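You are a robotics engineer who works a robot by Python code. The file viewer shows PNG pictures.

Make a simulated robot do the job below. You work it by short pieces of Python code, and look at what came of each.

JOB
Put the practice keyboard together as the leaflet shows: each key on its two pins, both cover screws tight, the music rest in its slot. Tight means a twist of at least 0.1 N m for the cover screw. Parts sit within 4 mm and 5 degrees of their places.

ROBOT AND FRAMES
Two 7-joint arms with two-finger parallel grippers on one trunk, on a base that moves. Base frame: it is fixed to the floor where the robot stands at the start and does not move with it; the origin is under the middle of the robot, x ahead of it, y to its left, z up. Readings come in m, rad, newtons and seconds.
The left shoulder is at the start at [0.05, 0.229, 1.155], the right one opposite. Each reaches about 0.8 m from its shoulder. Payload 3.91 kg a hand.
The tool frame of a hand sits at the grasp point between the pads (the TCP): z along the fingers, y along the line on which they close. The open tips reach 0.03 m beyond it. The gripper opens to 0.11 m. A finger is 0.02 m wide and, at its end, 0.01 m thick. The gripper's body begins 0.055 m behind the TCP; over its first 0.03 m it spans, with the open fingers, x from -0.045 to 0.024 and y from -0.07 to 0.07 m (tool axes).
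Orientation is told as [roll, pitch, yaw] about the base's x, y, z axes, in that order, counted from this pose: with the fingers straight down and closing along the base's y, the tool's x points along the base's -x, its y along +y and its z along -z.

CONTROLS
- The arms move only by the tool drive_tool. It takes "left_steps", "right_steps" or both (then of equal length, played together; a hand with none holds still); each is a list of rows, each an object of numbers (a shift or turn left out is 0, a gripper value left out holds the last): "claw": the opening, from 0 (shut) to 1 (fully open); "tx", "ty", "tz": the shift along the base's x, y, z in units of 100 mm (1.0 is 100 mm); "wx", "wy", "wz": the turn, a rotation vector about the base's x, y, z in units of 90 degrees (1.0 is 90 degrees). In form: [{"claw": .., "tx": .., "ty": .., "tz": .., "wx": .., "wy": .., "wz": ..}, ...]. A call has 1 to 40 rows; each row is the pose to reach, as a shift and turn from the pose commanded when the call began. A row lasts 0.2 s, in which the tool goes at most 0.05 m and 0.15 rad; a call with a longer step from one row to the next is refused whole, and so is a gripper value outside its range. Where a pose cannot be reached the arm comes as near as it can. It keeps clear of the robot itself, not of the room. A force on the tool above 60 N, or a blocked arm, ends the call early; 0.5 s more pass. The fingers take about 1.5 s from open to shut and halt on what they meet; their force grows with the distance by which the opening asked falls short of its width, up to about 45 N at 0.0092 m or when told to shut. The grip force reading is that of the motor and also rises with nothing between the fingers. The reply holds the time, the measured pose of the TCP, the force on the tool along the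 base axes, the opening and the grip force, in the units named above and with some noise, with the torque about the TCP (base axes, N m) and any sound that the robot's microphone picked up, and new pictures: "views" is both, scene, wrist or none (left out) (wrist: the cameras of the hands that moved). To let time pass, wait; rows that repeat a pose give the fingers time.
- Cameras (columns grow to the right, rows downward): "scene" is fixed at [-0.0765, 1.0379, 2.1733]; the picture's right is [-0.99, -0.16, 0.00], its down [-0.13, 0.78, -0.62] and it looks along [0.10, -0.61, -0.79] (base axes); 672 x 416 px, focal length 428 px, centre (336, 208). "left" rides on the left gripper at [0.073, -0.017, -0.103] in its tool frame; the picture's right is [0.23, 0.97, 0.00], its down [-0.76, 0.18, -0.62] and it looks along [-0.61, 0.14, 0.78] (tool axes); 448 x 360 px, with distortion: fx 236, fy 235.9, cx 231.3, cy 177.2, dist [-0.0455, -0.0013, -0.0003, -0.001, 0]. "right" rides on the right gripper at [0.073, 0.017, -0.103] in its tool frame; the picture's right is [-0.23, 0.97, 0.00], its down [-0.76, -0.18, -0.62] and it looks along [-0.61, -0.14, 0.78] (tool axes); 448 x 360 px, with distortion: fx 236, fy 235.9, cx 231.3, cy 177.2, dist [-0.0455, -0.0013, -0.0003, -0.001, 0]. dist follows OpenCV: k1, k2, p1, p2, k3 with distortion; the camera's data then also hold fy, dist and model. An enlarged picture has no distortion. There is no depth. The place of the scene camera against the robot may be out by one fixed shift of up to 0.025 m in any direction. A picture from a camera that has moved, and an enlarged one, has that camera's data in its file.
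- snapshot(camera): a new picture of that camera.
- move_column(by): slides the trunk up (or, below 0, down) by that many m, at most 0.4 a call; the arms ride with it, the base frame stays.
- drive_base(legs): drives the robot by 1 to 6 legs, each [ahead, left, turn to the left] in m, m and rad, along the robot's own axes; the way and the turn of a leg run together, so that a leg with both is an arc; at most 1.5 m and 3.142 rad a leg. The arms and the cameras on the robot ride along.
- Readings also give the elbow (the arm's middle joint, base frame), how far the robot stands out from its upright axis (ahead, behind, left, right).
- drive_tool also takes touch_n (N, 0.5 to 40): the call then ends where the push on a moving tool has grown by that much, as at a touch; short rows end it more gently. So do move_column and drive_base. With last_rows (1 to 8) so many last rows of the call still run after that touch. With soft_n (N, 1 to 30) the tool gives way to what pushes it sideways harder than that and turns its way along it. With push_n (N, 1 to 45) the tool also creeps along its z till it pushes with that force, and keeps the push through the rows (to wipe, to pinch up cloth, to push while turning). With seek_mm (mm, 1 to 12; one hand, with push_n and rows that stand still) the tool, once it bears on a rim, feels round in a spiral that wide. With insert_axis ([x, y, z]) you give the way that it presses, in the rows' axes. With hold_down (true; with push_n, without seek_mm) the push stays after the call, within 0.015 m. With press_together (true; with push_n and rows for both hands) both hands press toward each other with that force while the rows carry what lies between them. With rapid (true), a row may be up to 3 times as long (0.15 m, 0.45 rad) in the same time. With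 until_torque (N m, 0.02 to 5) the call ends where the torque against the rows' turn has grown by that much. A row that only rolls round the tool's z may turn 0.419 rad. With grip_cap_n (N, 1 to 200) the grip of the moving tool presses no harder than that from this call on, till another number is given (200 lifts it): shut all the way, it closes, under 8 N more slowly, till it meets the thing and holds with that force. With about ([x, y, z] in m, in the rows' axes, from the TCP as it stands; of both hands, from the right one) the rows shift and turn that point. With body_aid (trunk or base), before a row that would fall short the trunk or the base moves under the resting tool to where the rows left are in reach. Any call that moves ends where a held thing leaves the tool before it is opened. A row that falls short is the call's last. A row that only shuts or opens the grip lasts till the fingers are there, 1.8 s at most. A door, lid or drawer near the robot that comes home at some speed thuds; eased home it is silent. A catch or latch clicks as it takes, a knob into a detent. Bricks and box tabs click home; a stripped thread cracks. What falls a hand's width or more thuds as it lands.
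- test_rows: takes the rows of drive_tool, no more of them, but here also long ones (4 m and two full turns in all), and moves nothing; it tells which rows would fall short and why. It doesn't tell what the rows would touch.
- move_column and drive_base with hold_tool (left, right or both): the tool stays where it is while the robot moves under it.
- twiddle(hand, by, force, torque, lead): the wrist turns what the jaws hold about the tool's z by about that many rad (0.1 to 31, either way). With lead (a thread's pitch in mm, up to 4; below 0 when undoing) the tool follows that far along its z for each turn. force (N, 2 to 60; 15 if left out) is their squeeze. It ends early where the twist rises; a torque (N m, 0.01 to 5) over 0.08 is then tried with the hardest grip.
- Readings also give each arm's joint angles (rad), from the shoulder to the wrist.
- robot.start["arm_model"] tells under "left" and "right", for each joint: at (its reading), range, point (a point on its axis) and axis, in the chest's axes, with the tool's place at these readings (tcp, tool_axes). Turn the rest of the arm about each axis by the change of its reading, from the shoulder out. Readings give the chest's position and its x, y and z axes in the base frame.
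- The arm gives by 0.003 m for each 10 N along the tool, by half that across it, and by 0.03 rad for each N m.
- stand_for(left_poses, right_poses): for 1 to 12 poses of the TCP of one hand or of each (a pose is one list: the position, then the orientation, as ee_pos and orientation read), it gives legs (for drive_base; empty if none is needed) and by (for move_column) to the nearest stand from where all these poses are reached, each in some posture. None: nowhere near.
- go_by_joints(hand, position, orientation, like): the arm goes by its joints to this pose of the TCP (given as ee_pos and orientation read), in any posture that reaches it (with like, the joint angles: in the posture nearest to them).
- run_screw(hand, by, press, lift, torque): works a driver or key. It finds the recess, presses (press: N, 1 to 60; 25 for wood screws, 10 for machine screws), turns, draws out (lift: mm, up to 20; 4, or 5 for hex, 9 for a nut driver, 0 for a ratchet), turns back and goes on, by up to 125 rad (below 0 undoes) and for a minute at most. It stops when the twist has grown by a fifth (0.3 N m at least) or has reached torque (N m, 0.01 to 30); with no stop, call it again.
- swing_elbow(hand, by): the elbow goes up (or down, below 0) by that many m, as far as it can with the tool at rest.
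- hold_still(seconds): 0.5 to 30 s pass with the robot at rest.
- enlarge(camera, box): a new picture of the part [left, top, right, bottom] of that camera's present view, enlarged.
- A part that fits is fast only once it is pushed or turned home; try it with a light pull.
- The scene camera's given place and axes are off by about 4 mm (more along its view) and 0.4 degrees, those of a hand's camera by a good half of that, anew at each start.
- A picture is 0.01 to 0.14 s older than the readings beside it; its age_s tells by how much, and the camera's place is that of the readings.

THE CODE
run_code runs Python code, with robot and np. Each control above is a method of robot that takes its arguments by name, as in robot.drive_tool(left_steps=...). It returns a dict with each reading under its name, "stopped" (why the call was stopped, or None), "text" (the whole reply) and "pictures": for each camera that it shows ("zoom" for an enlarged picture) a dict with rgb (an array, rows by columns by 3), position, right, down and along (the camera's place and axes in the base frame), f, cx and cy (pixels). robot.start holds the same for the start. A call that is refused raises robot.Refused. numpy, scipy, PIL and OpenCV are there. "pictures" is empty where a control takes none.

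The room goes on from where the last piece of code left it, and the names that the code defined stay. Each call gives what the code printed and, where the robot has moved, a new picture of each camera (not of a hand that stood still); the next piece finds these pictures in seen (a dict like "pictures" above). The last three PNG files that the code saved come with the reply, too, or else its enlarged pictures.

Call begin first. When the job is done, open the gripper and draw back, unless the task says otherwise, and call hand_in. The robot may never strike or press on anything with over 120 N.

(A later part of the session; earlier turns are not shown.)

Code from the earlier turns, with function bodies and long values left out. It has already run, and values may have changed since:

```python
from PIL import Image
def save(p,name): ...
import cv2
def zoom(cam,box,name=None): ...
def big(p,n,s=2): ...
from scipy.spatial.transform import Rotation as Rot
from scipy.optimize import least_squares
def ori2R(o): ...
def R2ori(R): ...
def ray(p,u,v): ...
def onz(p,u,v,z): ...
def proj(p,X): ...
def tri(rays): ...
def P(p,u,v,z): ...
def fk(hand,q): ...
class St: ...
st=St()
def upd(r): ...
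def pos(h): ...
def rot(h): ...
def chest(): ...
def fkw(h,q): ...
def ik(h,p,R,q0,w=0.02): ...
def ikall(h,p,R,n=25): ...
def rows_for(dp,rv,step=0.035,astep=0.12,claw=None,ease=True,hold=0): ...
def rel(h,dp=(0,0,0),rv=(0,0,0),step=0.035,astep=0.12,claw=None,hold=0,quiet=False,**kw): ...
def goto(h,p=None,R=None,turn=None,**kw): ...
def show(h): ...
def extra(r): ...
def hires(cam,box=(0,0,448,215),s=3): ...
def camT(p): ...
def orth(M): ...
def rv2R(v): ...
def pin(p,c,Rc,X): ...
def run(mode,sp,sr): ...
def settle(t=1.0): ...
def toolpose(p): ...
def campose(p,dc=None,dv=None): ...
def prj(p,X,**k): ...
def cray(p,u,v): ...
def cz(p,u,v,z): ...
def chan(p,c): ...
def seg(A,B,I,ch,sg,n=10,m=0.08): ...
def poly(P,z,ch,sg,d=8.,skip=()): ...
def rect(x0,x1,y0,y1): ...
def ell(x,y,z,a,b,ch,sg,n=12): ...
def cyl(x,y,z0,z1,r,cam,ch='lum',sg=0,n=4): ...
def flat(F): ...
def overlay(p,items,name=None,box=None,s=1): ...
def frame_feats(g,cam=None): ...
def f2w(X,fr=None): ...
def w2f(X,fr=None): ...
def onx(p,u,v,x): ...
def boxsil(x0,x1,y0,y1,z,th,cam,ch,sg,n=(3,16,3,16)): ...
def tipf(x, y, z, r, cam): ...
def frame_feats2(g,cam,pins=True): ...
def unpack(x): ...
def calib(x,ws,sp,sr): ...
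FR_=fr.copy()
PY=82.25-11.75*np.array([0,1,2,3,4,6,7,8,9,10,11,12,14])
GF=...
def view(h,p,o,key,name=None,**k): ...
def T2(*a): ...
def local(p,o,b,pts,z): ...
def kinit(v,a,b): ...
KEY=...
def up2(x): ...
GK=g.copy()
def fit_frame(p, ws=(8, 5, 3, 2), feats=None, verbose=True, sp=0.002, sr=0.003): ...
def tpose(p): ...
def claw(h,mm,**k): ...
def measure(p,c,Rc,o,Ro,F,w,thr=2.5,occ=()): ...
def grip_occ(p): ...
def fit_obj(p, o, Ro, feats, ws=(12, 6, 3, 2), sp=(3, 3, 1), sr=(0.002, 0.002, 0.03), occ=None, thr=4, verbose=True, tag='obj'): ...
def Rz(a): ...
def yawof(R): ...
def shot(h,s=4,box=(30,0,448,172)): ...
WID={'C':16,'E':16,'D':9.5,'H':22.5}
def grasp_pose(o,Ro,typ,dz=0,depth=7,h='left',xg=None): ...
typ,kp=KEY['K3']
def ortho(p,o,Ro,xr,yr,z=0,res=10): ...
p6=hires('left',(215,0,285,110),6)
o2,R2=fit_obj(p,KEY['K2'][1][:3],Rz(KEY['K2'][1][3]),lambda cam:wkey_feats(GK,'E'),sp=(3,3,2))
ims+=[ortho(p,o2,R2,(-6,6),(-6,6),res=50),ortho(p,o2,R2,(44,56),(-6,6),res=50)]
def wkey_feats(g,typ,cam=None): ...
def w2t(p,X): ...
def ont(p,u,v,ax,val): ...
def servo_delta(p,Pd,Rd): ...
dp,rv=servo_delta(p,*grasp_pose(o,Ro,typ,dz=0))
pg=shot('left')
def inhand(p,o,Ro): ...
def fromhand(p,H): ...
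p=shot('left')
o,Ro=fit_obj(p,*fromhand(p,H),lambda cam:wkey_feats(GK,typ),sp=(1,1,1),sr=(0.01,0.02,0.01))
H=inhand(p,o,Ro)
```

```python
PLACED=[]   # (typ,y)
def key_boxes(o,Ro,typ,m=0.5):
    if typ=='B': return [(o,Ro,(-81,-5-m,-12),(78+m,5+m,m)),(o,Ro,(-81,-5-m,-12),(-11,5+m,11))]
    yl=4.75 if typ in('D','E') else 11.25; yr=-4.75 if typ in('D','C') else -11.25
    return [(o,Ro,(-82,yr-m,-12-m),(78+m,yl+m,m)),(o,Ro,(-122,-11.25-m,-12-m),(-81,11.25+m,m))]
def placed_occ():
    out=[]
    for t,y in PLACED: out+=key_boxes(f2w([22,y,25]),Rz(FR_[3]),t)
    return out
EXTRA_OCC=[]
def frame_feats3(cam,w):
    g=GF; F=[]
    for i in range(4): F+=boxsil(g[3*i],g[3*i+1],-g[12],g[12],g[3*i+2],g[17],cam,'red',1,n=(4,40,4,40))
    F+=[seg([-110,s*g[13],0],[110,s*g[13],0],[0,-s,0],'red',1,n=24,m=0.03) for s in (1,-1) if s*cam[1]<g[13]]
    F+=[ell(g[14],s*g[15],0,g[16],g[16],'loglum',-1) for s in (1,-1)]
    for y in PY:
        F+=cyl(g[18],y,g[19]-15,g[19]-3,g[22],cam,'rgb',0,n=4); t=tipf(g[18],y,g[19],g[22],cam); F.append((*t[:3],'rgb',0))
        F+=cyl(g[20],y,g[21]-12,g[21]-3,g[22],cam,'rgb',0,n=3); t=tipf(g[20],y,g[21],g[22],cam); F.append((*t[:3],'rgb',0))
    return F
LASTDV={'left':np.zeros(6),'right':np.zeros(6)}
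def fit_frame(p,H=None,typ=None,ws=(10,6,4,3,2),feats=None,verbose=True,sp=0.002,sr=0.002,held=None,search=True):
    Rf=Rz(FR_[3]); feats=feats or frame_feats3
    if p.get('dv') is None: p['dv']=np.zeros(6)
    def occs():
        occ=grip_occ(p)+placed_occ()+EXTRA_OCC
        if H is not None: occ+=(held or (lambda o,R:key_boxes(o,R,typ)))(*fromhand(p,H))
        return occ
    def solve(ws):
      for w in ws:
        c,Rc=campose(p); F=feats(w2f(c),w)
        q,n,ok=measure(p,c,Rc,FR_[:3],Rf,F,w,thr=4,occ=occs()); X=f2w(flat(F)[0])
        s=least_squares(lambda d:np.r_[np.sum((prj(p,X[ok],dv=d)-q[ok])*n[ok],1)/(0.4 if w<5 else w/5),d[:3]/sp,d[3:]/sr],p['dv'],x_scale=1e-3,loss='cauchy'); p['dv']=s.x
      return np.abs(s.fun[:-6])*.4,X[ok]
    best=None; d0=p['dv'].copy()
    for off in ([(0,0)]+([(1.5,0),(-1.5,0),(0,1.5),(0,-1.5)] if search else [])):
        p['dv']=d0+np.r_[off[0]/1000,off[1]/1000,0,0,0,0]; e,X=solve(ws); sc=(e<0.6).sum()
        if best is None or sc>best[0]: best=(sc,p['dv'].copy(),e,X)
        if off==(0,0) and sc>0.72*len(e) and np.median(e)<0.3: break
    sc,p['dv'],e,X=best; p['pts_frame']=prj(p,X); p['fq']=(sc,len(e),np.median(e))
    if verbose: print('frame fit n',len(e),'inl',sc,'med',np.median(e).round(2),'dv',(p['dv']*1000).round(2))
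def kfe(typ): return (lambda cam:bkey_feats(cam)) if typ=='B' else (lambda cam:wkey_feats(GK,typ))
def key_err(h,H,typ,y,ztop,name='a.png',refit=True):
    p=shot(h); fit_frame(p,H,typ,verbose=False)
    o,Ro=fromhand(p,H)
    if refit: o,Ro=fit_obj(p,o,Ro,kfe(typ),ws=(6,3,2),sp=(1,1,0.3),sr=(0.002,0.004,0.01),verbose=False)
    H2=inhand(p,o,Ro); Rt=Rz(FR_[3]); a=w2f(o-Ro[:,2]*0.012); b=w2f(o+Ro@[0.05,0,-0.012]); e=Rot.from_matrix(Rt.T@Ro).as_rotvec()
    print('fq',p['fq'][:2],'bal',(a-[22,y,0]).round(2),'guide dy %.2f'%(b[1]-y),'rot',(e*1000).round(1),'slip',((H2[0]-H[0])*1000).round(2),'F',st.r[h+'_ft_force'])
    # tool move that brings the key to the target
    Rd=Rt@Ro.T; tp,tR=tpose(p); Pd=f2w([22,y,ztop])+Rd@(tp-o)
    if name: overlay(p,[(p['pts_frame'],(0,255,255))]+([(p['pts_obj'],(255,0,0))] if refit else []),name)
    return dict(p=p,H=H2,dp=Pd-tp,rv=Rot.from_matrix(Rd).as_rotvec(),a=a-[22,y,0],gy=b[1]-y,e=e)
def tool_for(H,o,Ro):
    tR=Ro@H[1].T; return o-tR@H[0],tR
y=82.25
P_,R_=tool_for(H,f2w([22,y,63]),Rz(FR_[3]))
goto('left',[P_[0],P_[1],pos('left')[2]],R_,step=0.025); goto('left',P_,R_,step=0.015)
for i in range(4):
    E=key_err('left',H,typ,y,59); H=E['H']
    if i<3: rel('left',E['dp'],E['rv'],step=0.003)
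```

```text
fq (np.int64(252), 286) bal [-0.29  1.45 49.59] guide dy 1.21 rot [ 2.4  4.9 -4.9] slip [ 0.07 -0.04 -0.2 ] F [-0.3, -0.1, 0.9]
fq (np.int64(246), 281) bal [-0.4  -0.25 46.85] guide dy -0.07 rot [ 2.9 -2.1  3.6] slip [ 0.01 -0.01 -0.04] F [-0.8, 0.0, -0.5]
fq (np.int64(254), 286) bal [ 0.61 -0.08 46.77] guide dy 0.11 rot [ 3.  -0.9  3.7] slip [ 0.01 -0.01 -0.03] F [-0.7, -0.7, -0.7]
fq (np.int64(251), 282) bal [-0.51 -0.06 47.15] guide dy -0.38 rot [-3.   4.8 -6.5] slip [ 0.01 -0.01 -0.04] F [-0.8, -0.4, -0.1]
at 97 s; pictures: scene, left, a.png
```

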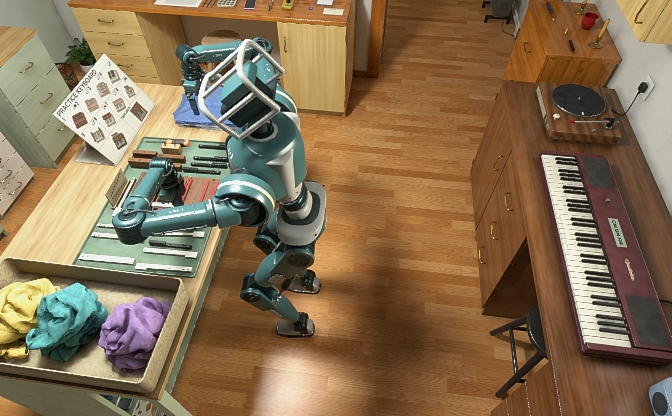

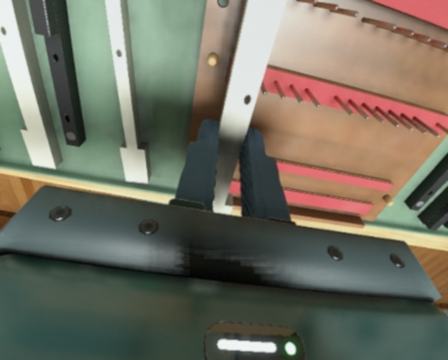

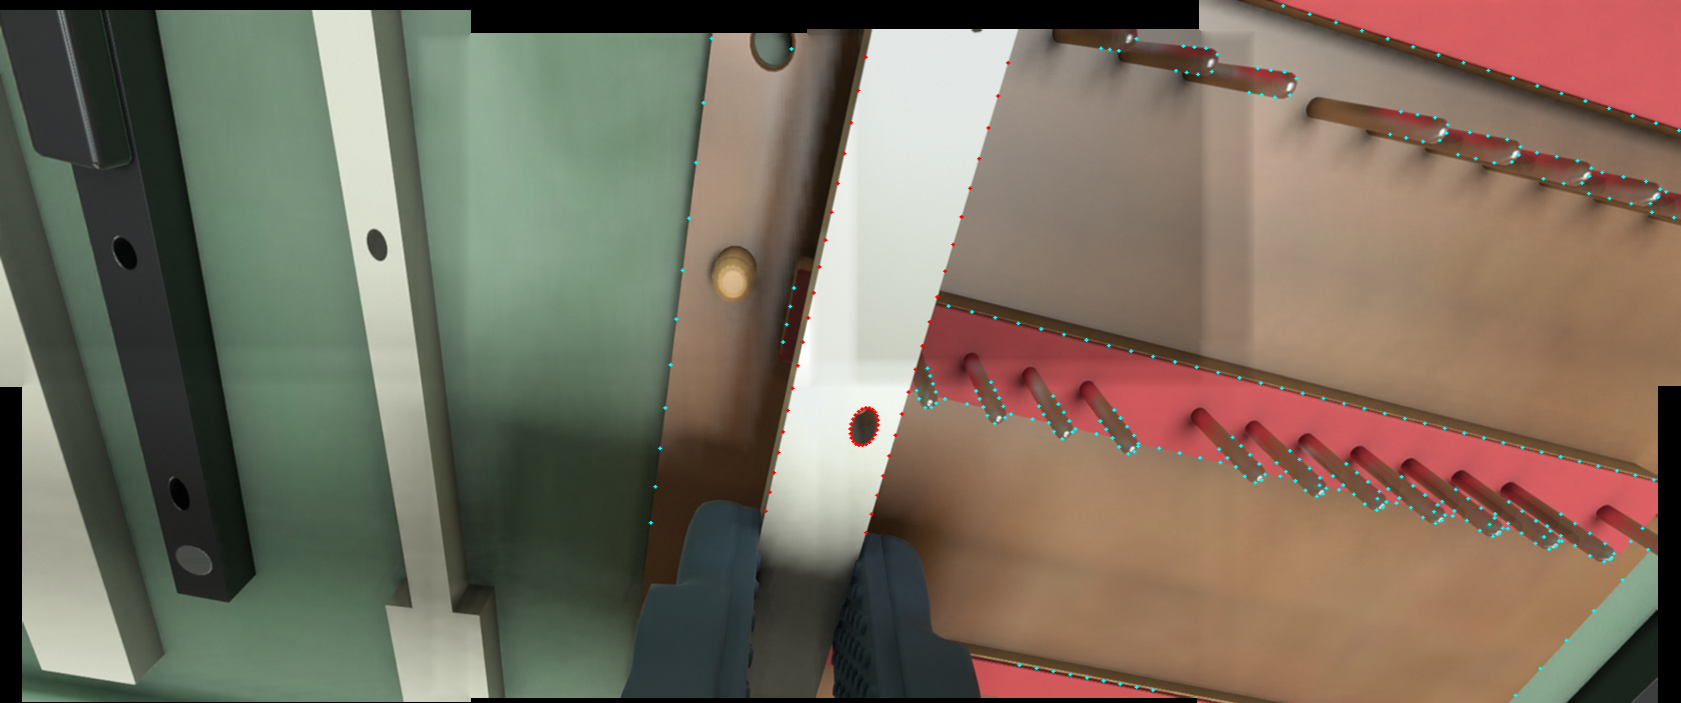

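```python
def align(h,H,typ,y,ztop,E=None,n=6,tol=(0.6,0.25,0.3)):
    for i in range(n+1):
        if E is None: E=key_err(h,H,typ,y,ztop); H=E['H']
        if (abs(E['a'][0])<tol[0] and abs(E['a'][1])<tol[1] and abs(E['gy'])<tol[2] and abs(E['a'][2]+12-ztop)<1.0) : E['ok']=True; return E
        if i==n: E['ok']=False; return E
        g=1.0 if np.linalg.norm(E['dp'][:2])>0.001 else 0.7
        big_=np.abs(E['rv'])>0.009
        rv=E['rv']*np.where(big_,0.8,[0,0,0.5])
        # keep the balance hole on target although the turn is only partly made
        o=fromhand(E['p'],H)[0]; tp=tpose(E['p'])[0]
        dp=(f2w([22,y,ztop])-o)*[g,g,1]-np.cross(rv,o-tp)
        rel(h,dp,rv,step=0.003); E=None
E=align('left',H,typ,y,59,E); H=E['H']; print(E['ok'])
if E['ok']:
    r=rel('left',[0,0,-0.0065],step=0.001,touch_n=3); E=key_err('left',H,typ,y,52.5)
```

```text
fq (np.int64(247), 283) bal [-0.57 -0.04 47.16] guide dy -0.37 rot [-2.8  5.9 -6.6] slip [-0.    0.    0.01] F [0.5, -0.7, -0.7]
fq (np.int64(248), 281) bal [-0.54  0.24 47.  ] guide dy 0.34 rot [-2.8  7.2  2.1] slip [ 0.   -0.   -0.02] F [-0.1, -0.2, 0.2]
fq (np.int64(249), 282) bal [ 0.21 -0.22 46.86] guide dy -0.12 rot [-2.8  7.3  2. ] slip [ 0.01 -0.   -0.02] F [-0.3, 0.1, -0.9]
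True
fq (np.int64(233), 271) bal [ 0.19 -0.16 40.39] guide dy -0.07 rot [-2.9  8.1  2. ] slip [-0.    0.    0.02] F [0.1, -0.3, -0.2]
at 102 s; pictures: scene, left, a.png
```

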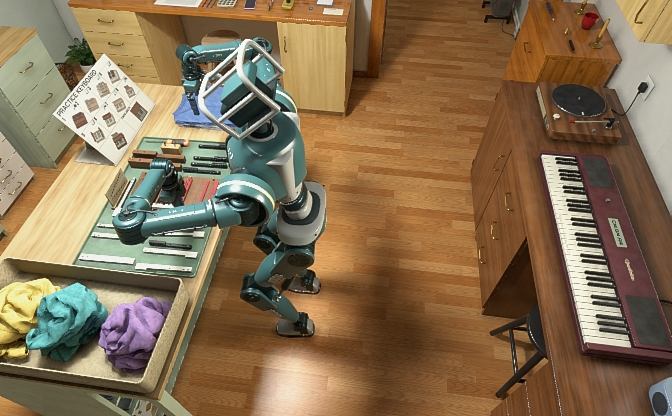

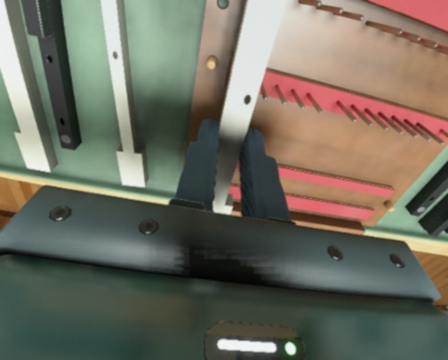

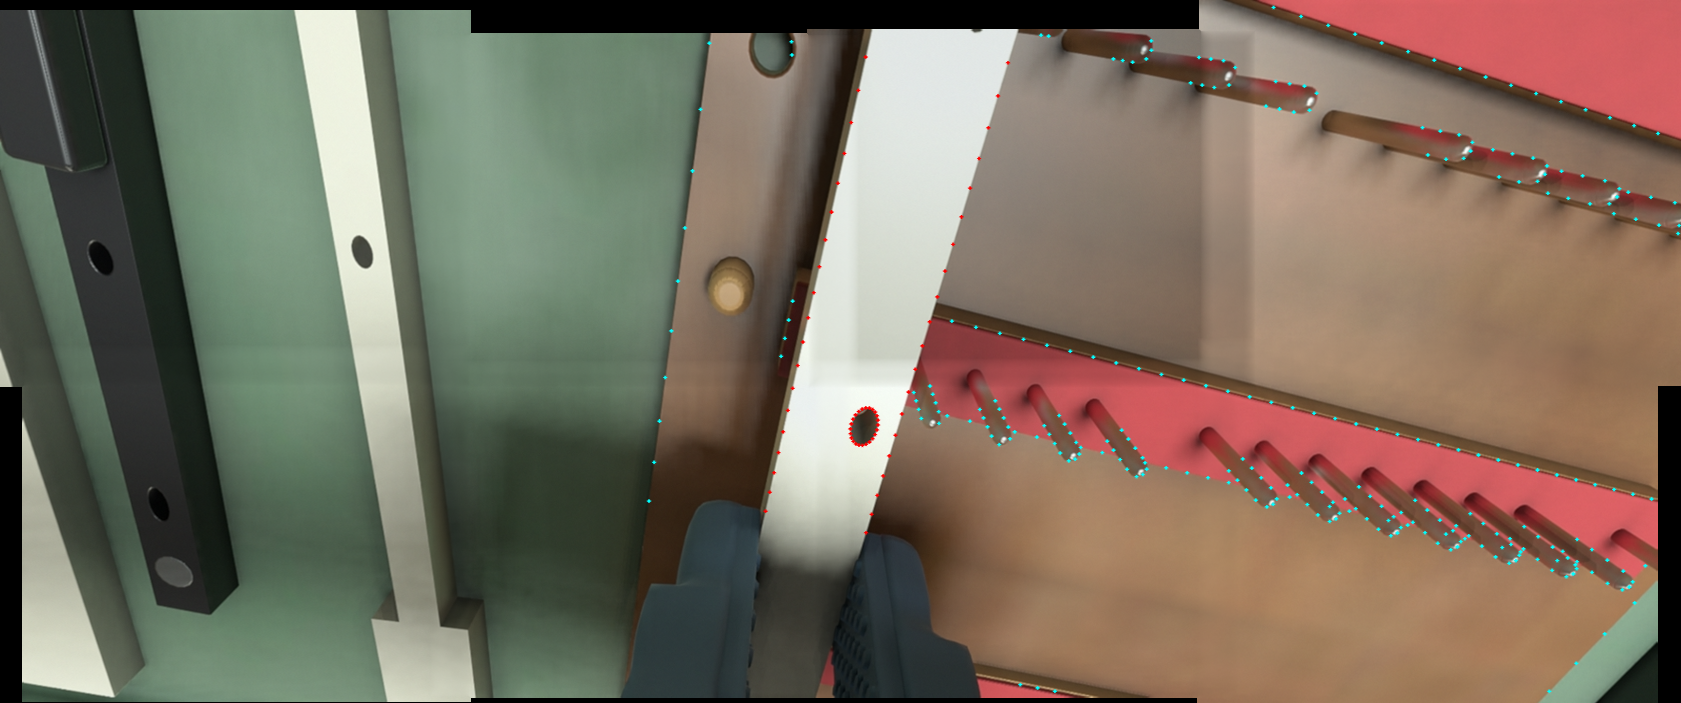

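```python
r=rel('left',[0,0,-0.007],step=0.001,touch_n=3); E=key_err('left',H,typ,y,45,name=None)
if not r['stopped']:
    r=rel('left',[0,0,-(E['a'][2]-14.0)/1000],step=0.002,touch_n=3); E=key_err('left',H,typ,y,26)
```

```text
fq (np.int64(230), 261) bal [ 0.52  0.04 32.99] guide dy 0.14 rot [-2.9  8.   2. ] slip [-0.01 -0.    0.03] F [0.0, -0.7, 0.4]
fq (np.int64(198), 231) bal [ 0.69  0.08 14.55] guide dy 0.20 rot [-3.6  5.   2.3] slip [-0.04 -0.01 -0.06] F [0.1, 0.5, 1.7]
at 107 s; pictures: scene, left, a.png
```

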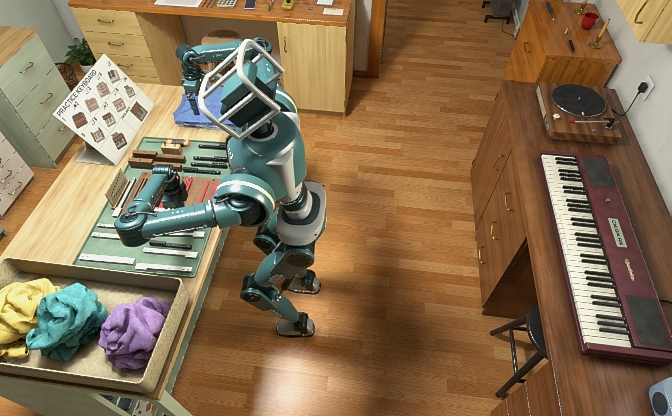

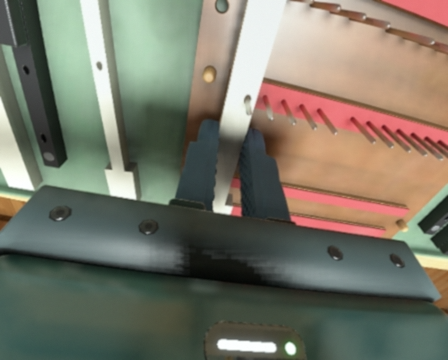

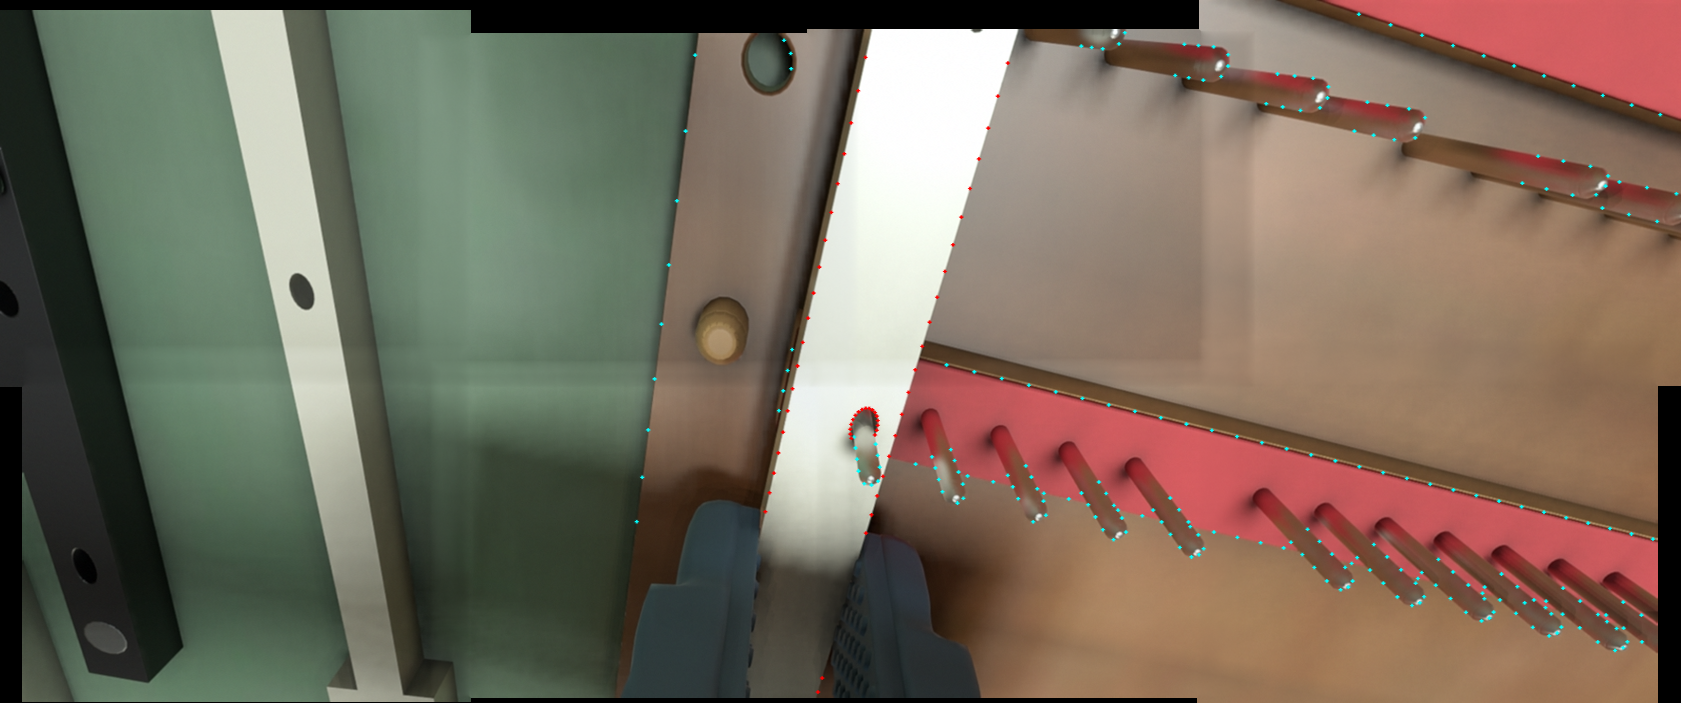

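```python
claw('left',WID[typ]+4); show('left')
rel('left',[0,0,0.03],step=0.006,touch_n=4)
PLACED.append((typ,y))
def check_keys(h,which=None,x=35,yv=None,z=85,name='a.png'):
    which=PLACED if which is None else which
    if yv is not False:
        goto(h,f2w([x,which[-1][1] if yv is None else yv,z]),[0,0,FR_[3]+np.pi],step=0.02)
    settle(0.6); p=hires(h,(30,0,448,200),4); fit_frame(p); it=[(p['pts_frame'],(0,255,255))]
    for t,y in which:
        o,Ro=fit_obj(p,f2w([22,y,25]),Rz(FR_[3]),kfe(t),ws=(8,5,3,2),sp=(1,0.6,1.5),sr=(0.02,0.02,0.01),verbose=False)
        print(t,y,'top of hole',(w2f(o)-[22,y,0]).round(2),'rot',(Rot.from_matrix(Rz(FR_[3]).T@Ro).as_rotvec()*1000).round(1),len(p['pts_obj'])); it.append((p['pts_obj'],(255,0,0)))
    overlay(p,it,name); return p
p=check_keys('left')
```

```text
left pos [0.6522, 0.1335, 0.8898] ori [0.003, -0.002, -3.084] F [-0.5, 1.1, -0.1] M [0.0, 0.01, -0.01] open 0.02 grip 0.0 q [1.604, 0.447, -1.855, 1.944, -1.642, 1.306, 1.51]
frame fit n 397 inl 313 med 0.19 dv [-0.52 -0.73 -1.   -1.11 -1.23 -0.11]
C 82.25 top of hole [ 0.82  0.23 27.3 ] rot [14.5  6.4  1.7] 93
at 111 s; pictures: scene, left, a.png
```

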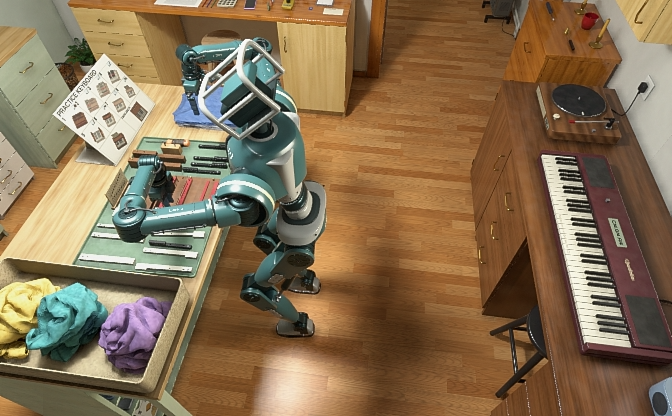

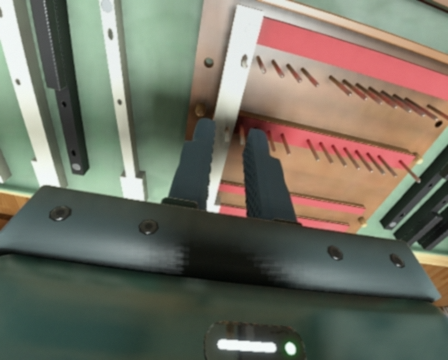

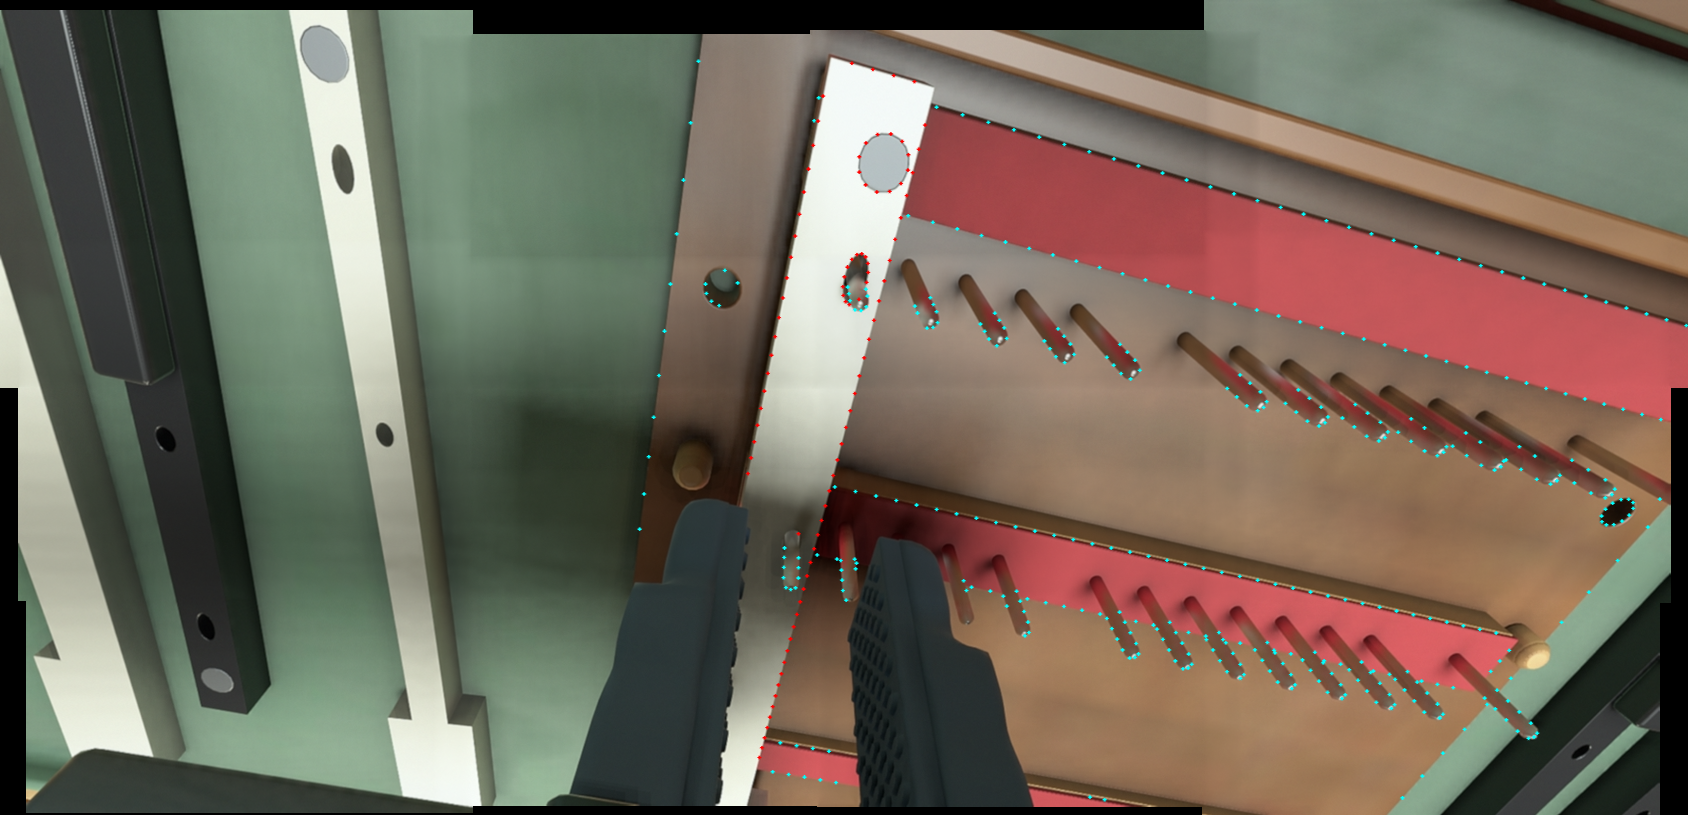

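```python
TH=14.; ZS=26.8
def key_boxes(o,Ro,typ,m=0.5):
    if typ=='B': return [(o,Ro,(-81,-5-m,-TH),(78+m,5+m,m)),(o,Ro,(-81,-5-m,-TH),(-11,5+m,11))]
    yl=4.75 if typ in('D','E') else 11.25; yr=-4.75 if typ in('D','C') else -11.25
    return [(o,Ro,(-82,yr-m,-TH-m),(78+m,yl+m,m)),(o,Ro,(-122,-11.25-m,-TH-m),(-81,11.25+m,m))]
def placed_occ():
    out=[]
    for t,y in PLACED: out+=key_boxes(f2w([22,y,ZS]),Rz(FR_[3]),t)
    return out
def key_err(h,H,typ,y,ztop,name='a.png',refit=True):
    p=shot(h); fit_frame(p,H,typ,verbose=False)
    o,Ro=fromhand(p,H)
    if refit: o,Ro=fit_obj(p,o,Ro,kfe(typ),ws=(6,3,2),sp=(1,1,0.3),sr=(0.002,0.004,0.01),verbose=False,thr=THR.get(typ,4))
    H2=inhand(p,o,Ro); Rt=Rz(FR_[3]); a=w2f(o-Ro[:,2]*TH/1000); b=w2f(o+Ro@[0.05,0,-TH/1000]); e=Rot.from_matrix(Rt.T@Ro).as_rotvec()
    print('fq',int(p['fq'][0]),p['fq'][1],'bal',(a-[22,y,0]).round(2),'guide dy %.2f'%(b[1]-y),'rot',(e*1000).round(1),'slip',((H2[0]-H[0])*1000).round(2),'F',st.r[h+'_ft_force'])
    Rd=Rt@Ro.T; tp,tR=tpose(p); Pd=f2w([22,y,ztop])+Rd@(tp-o)
    if name: overlay(p,[(p['pts_frame'],(0,255,255))]+([(p['pts_obj'],(255,0,0))] if refit else []),name)
    return dict(p=p,H=H2,dp=Pd-tp,rv=Rot.from_matrix(Rd).as_rotvec(),a=a-[22,y,0],gy=b[1]-y,e=e)
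THR={'B':2}
def align(h,H,typ,y,ztop,E=None,n=8,tol=(0.6,0.25,0.3)):
    for i in range(n+1):
        if E is None: E=key_err(h,H,typ,y,ztop); H=E['H']
        if (abs(E['a'][0])<tol[0] and abs(E['a'][1])<tol[1] and abs(E['gy'])<tol[2] and abs(E['e'][2])<0.0045 and abs(E['a'][2]+TH-ztop)<1.0 and np.abs(E['e'][:2]).max()<0.015) : E['ok']=True; return E
        if i==n or E['p']['fq'][0]<50: E['ok']=False; return E
        g=1.0 if np.linalg.norm(E['dp'][:2])>0.001 else 0.7
        rv=E['rv']*np.where(np.abs(E['rv'])>0.009,0.8,[0,0,0.5 if abs(E['e'][2])>0.003 else 0])
        o=fromhand(E['p'],H)[0]; tp=tpose(E['p'])[0]
        dp=(f2w([22,y,ztop])-o)*[g,g,1]-np.cross(rv,o-tp)
        rel(h,dp,rv,step=0.003); E=None
ZSAFE=0.96
def travel(h,P_,R_,z=None,step=0.03,astep=0.12):
    z=ZSAFE if z is None else z
    if pos(h)[2]<z-0.005: rel(h,[0,0,z-pos(h)[2]],step=0.02)
    r=goto(h,[P_[0],P_[1],max(z,P_[2])],R_,step=step,astep=astep)
    if r['stopped']: raise Exception('stopped')
    if P_[2]<z: r=goto(h,P_,R_,step=0.015)
    if r['stopped']: raise Exception('stopped')
def pick_key(h,typ,kp,depth=7,xg=None,clear=11,cap=20):
    o,Ro=kp[:3],Rz(kp[3]); gp=lambda dz:grasp_pose(o,Ro,typ,dz=dz,depth=depth,h=h,xg=xg)
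    claw(h,WID[typ]+clear,grip_cap_n=cap)
    travel(h,*gp(45)); p=shot(h); o,Ro=fit_obj(p,o,Ro,kfe(typ),ws=(20,12,6,3,2),sp=(3,3,1.5),thr=THR.get(typ,4))
    assert len(p['pts_obj'])>50
    rel(h,*servo_delta(p,*gp(13)),step=0.01); p=shot(h); o,Ro=fit_obj(p,o,Ro,kfe(typ),ws=(20,12,6,3,2),sp=(3,3,1.5),thr=THR.get(typ,4))
    dp,rv=servo_delta(p,*gp(0)); print('last move',dp*1000,rv*1000); overlay(p,[(p['pts_obj'],(255,0,0))],'a.png')
    assert np.linalg.norm(dp[:2])<0.003 and len(p['pts_obj'])>40 and abs(dp[2]+0.013)<0.003
    r=rel(h,dp,rv*0.5,step=0.004,touch_n=6); assert not r['stopped']
    claw(h,0,grip_cap_n=cap); p=shot(h); o,Ro=fit_obj(p,o,Ro,kfe(typ),ws=(20,12,6,3,2),sp=(3,3,1.5),thr=THR.get(typ,4)); H=inhand(p,o,Ro); show(h)
    rel(h,[0,0,0.012],step=0.004); rel(h,[0,0,0.07],step=0.015); p=shot(h)
    o,Ro=fit_obj(p,*fromhand(p,H),kfe(typ),sp=(1,1,0.6),sr=(0.004,0.01,0.01),thr=THR.get(typ,4)); H=inhand(p,o,Ro); print('in hand',H[0]*1000,Rot.from_matrix(H[1]@np.diag([1,-1,-1])).as_rotvec()*1000)
    overlay(p,[(p['pts_obj'],(255,0,0))],'a.png'); return H
def place_key(h,H,typ,y,zend=13.4,op=3.5):
    travel(h,*tool_for(H,f2w([22,y,64]),Rz(FR_[3])),step=0.025,astep=0.1)
    E=align(h,H,typ,y,60.5); H=E['H']; assert E['ok']
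    r=rel(h,[0,0,-(E['a'][2]-40.3)/1000],step=0.001,touch_n=3); E=key_err(h,H,typ,y,54,name=None); assert not r['stopped'] and E['a'][2]<41.5
    r=rel(h,[0,0,-0.007],step=0.001,touch_n=3); E=key_err(h,H,typ,y,47); assert not r['stopped'] and E['a'][2]<35
    r=rel(h,[0,0,-(E['a'][2]-zend)/1000],step=0.002,touch_n=3); E=key_err(h,H,typ,y,26); assert E['a'][2]<zend+1.5
    claw(h,WID[typ]+op); r=rel(h,[0,0,0.03],step=0.006,touch_n=4); assert not r['stopped']
    PLACED.append((typ,y))
def check_keys(h,which=None,x=35,yv=None,z=85,name='a.png'):
    which=PLACED if which is None else which
    if yv is not False:
        goto(h,f2w([x,which[-1][1] if yv is None else yv,z]),[0,0,FR_[3]+np.pi],step=0.02)
    settle(0.6); p=hires(h,(30,0,448,200),4); fit_frame(p); it=[(p['pts_frame'],(0,255,255))]
    for t,y in which:
        o,Ro=fit_obj(p,f2w([22,y,ZS]),Rz(FR_[3]),kfe(t),ws=(8,5,3,2),sp=(1,0.6,1.5),sr=(0.02,0.02,0.01),verbose=False,thr=THR.get(t,4))
        print(t,y,'top of hole',(w2f(o)-[22,y,0]).round(2),'rot',(Rot.from_matrix(Rz(FR_[3]).T@Ro).as_rotvec()*1000).round(1),len(p['pts_obj'])); it.append((p['pts_obj'],(255,0,0)))
    overlay(p,it,name); return p
typ,kp=KEY['K5']; H=pick_key('left',typ,kp)
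```

```text
obj fit n 93 inl 82 med 0.09 d [-1.75 -0.89  0.29 -0.06 -0.59  1.23]
obj fit n 87 inl 76 med 0.09 d [ 1.17  0.55 -1.05 -0.18 -0.12 -3.19]
last move [ -0.5712  -0.3743 -13.8215] [-1.2058  3.4337  4.419 ]
obj fit n 64 inl 56 med 0.09 d [ 0.27  0.32  1.33 -0.09 -0.39  6.41]
left pos [0.6382, 0.2158, 0.8622] ori [-0.001, -0.004, -2.995] F [-0.4, -0.5, 0.7] M [0.0, -0.04, -0.02] open 0.0083 grip 25.6 q [1.543, 0.712, -1.906, 2.063, -1.759, 1.274, 1.478]
obj fit n 63 inl 54 med 0.1 d [-0.09 -0.02 -0.31 -0.21 -5.39  1.37]
in hand [28.5039 -0.1067 21.9486] [-4.5509 10.0834 -2.3651]
at 123 s; pictures: scene, left, a.png
```

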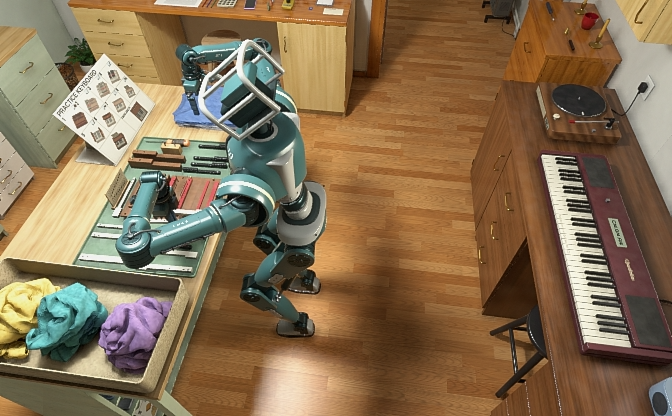

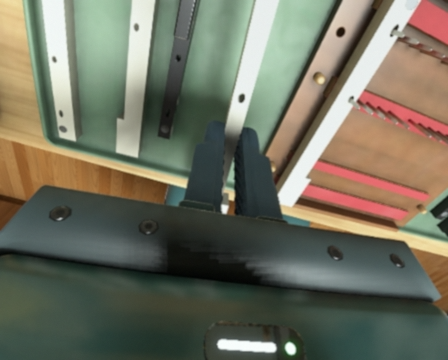

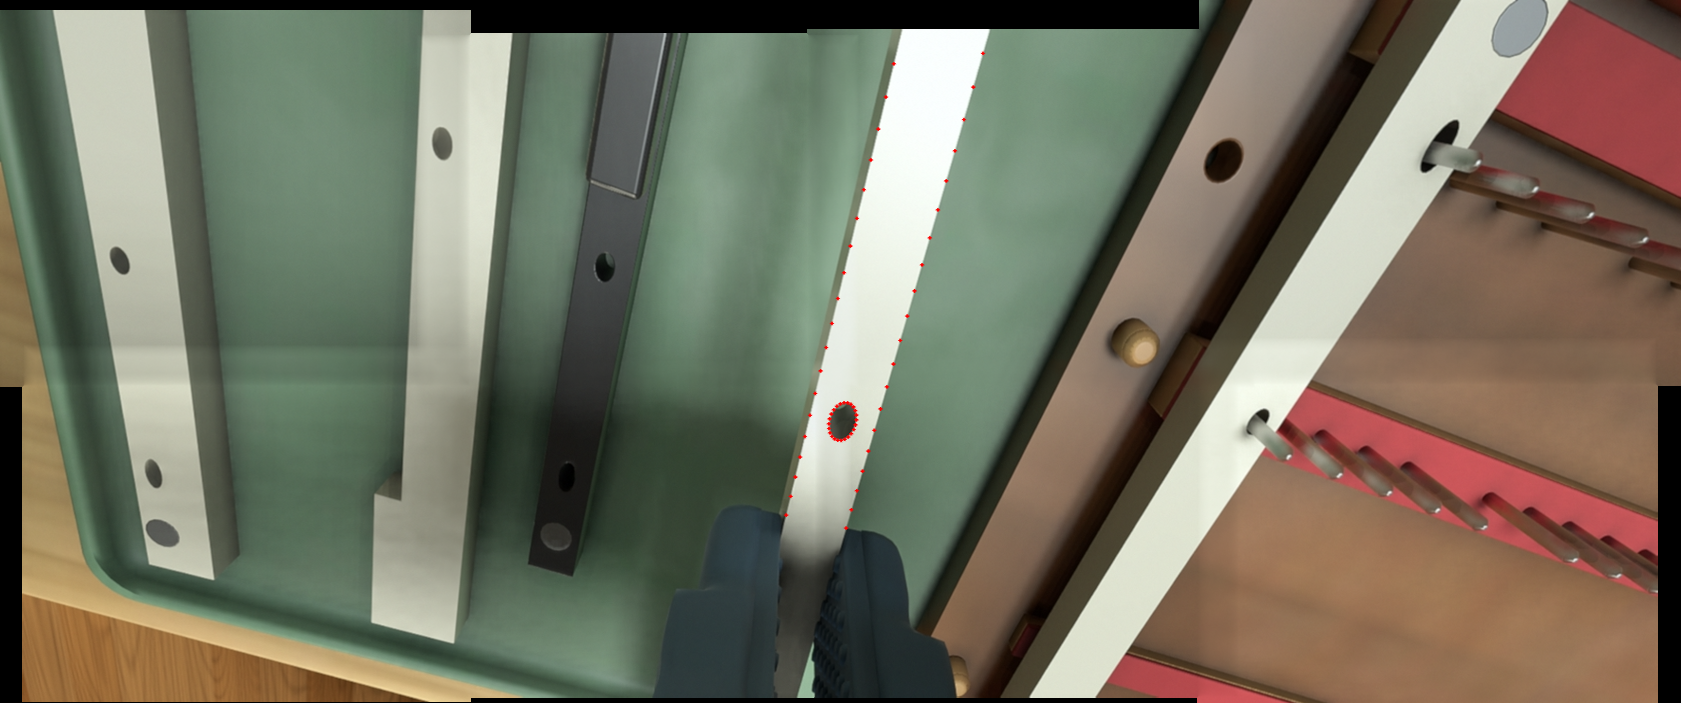

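```python
place_key('left',H,typ,58.75); p=check_keys('left',name='b.png')
```

```text
fq 287 315 bal [ 0.14  1.05 51.41] guide dy 1.21 rot [ 4.  -2.9  3.1] slip [ 0.03 -0.02 -0.06] F [0.6, 0.0, -0.6]
fq 263 292 bal [ 0.12  1.18 47.24] guide dy 1.35 rot [ 3.9 -3.3  3.5] slip [ 0.   -0.   -0.01] F [-0.2, 0.6, -0.6]
fq 263 294 bal [ 0.2   0.17 46.15] guide dy 0.35 rot [ 3.9 -3.7  3.7] slip [ 0. -0.  0.] F [-0.1, -0.2, -0.4]
fq 266 297 bal [ 0.22 -0.16 46.96] guide dy -0.40 rot [ 3.5 -3.9 -4.8] slip [ 0. -0. -0.] F [-0.5, 1.1, 0.3]
fq 262 291 bal [ 0.2  -0.2  46.97] guide dy -0.44 rot [ 3.5 -4.3 -4.9] slip [ 0. -0.  0.] F [-0.2, -0.7, -0.3]
fq 256 293 bal [ 0.17  0.03 45.82] guide dy 0.23 rot [ 3.5 -4.4  3.9] slip [-0.    0.    0.01] F [0.3, 0.2, 0.1]
fq 246 284 bal [-0.98  0.65 40.53] guide dy 0.81 rot [ 2.7 -4.9  3.2] slip [ 0.  0. -0.] F [0.9, -0.5, 1.2]
fq 230 267 bal [-0.67  0.22 33.21] guide dy 0.35 rot [ 3.2 -4.1  2.5] slip [ 0.11  0.01 -0.  ] F [0.0, -0.8, 0.6]
fq 201 241 bal [-0.68  0.22 13.35] guide dy 0.39 rot [ 3.1 -3.5  3.4] slip [ 0.03  0.01 -0.1 ] F [-1.1, -0.1, 0.4]
frame fit n 398 inl 319 med 0.18 dv [-0.82 -0.35 -0.06  2.66  0.17 -0.01]
C 82.25 top of hole [ 0.95  0.14 29.33] rot [-75.8  24.9   5.4] 84
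D 58.75 top of hole [-0.59  0.28 27.47] rot [ 1.  -8.2  3.2] 94
at 143 s; pictures: scene, left, a.png, b.png
```

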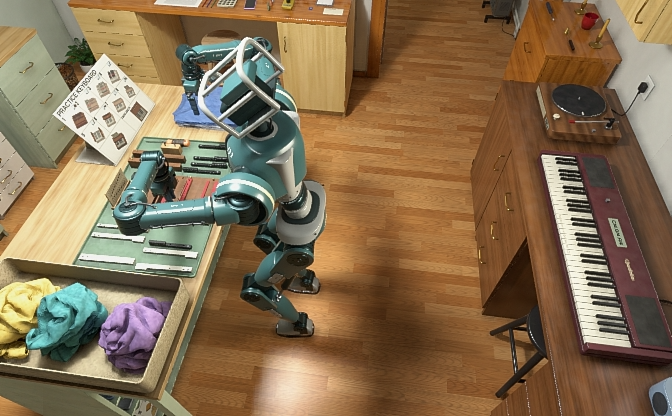

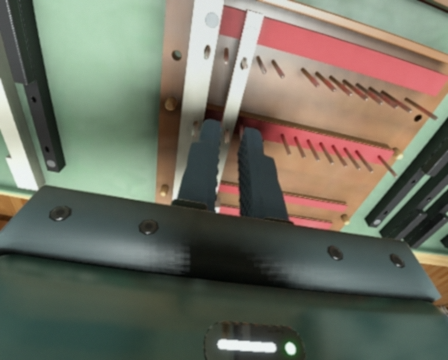

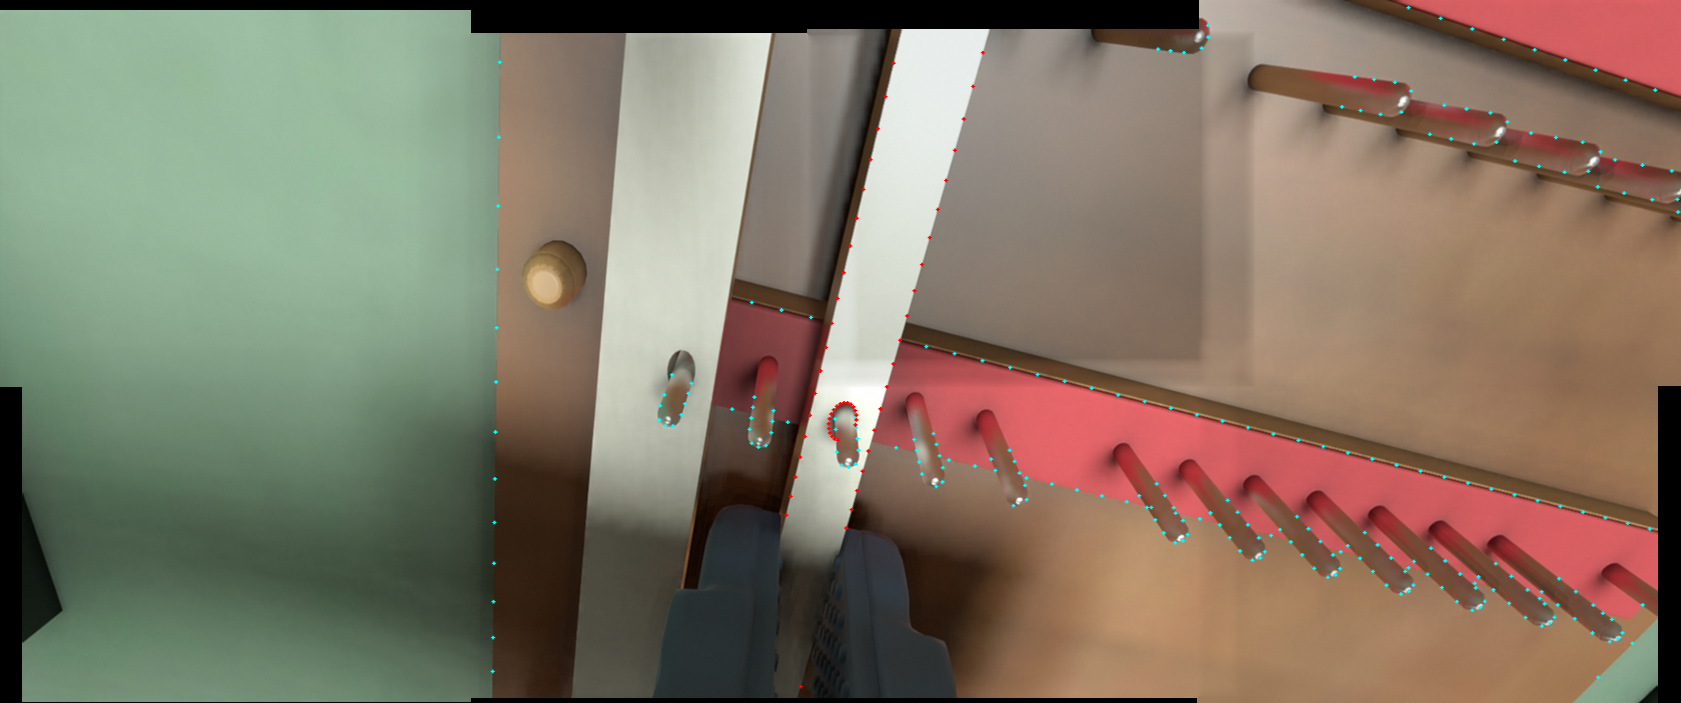

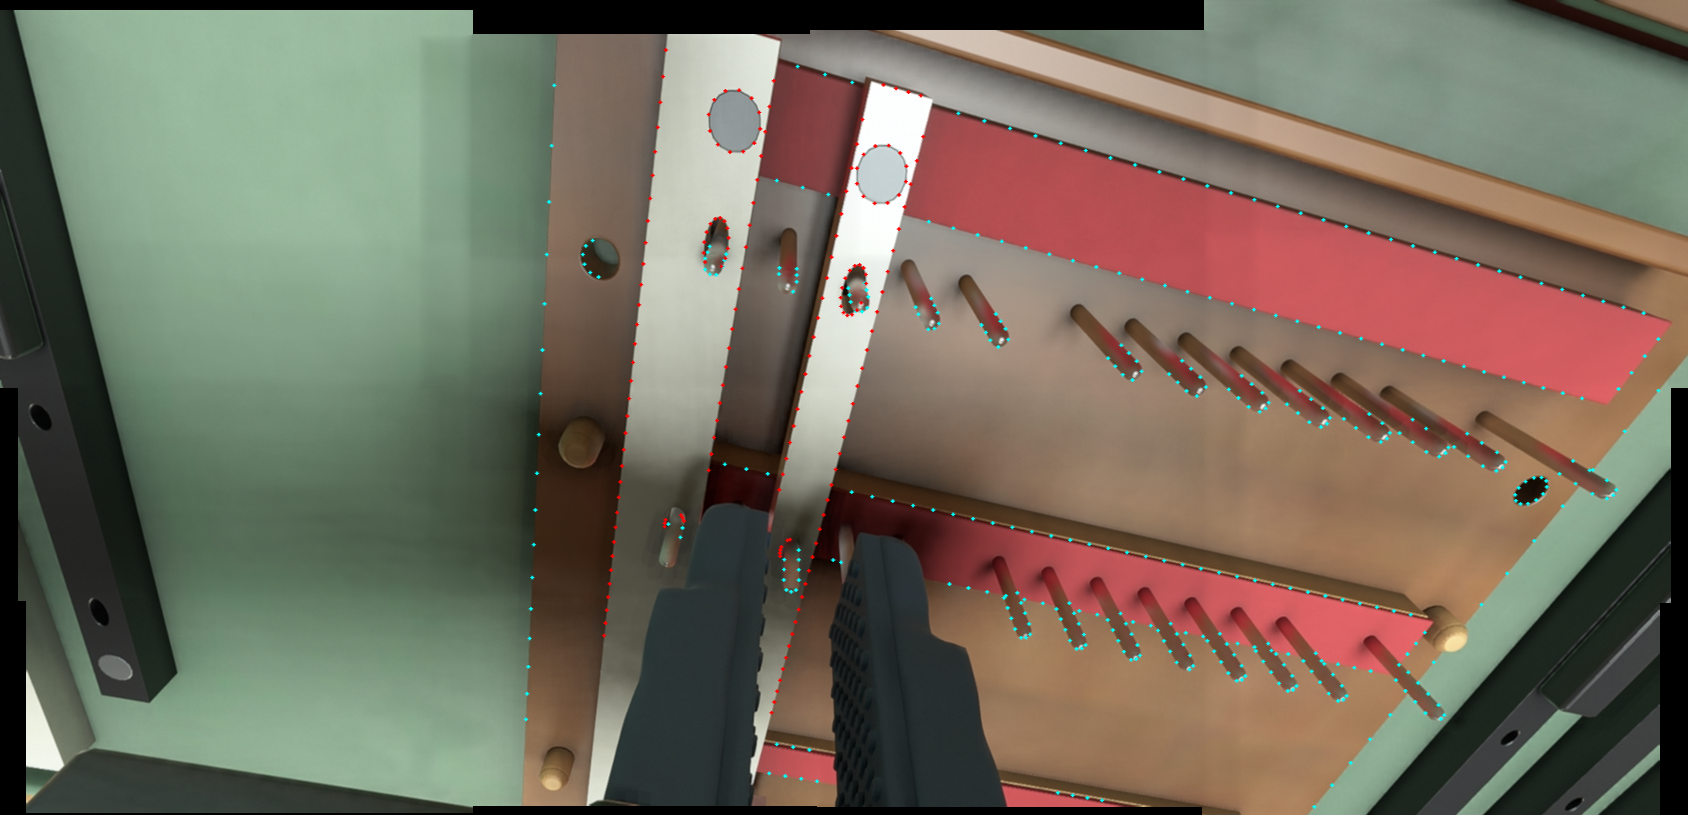

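```python
typ,kp=KEY['K6']
travel('left',f2w([0,190,110]),[0,0,FR_[3]+np.pi]); p=check_keys('left',yv=False,name='b.png')
H=pick_key('left',typ,kp)
```

```text
frame fit n 223 inl 161 med 0.27 dv [-0.77 -1.08  0.31 -0.23  0.26  0.77]
C 82.25 top of hole [ 0.86  0.29 27.38] rot [-6.3 -4.4  5. ] 150
D 58.75 top of hole [-0.68  0.44 27.48] rot [-12.   -6.3   6.6] 144
obj fit n 98 inl 98 med 0.1 d [-1.    0.46 -2.75 -0.01  0.71 -0.36]
obj fit n 89 inl 89 med 0.12 d [ 1.45 -1.65  0.77  0.06  0.5   0.33]
last move [  0.2216   0.2978 -12.3328] [ 2.16   -7.2862  8.007 ]
obj fit n 63 inl 63 med 0.06 d [-0.76  1.51 -0.51  0.12 11.56 -2.06]
left pos [0.6352, 0.2974, 0.86] ori [-0.001, 0.0, -3.082] F [-0.7, -0.6, -0.1] M [-0.02, 0.01, -0.01] open 0.0151 grip 16.8 q [1.543, 0.976, -1.927, 2.107, -1.785, 1.255, 1.176]
obj fit n 62 inl 62 med 0.09 d [-0.    0.02 -0.09 -0.1   8.07 -0.89]
in hand [27.4722 -3.1479 21.9014] [ -1.1456 -20.4169   4.8779]
at 159 s; pictures: scene, left, b.png, a.png
```

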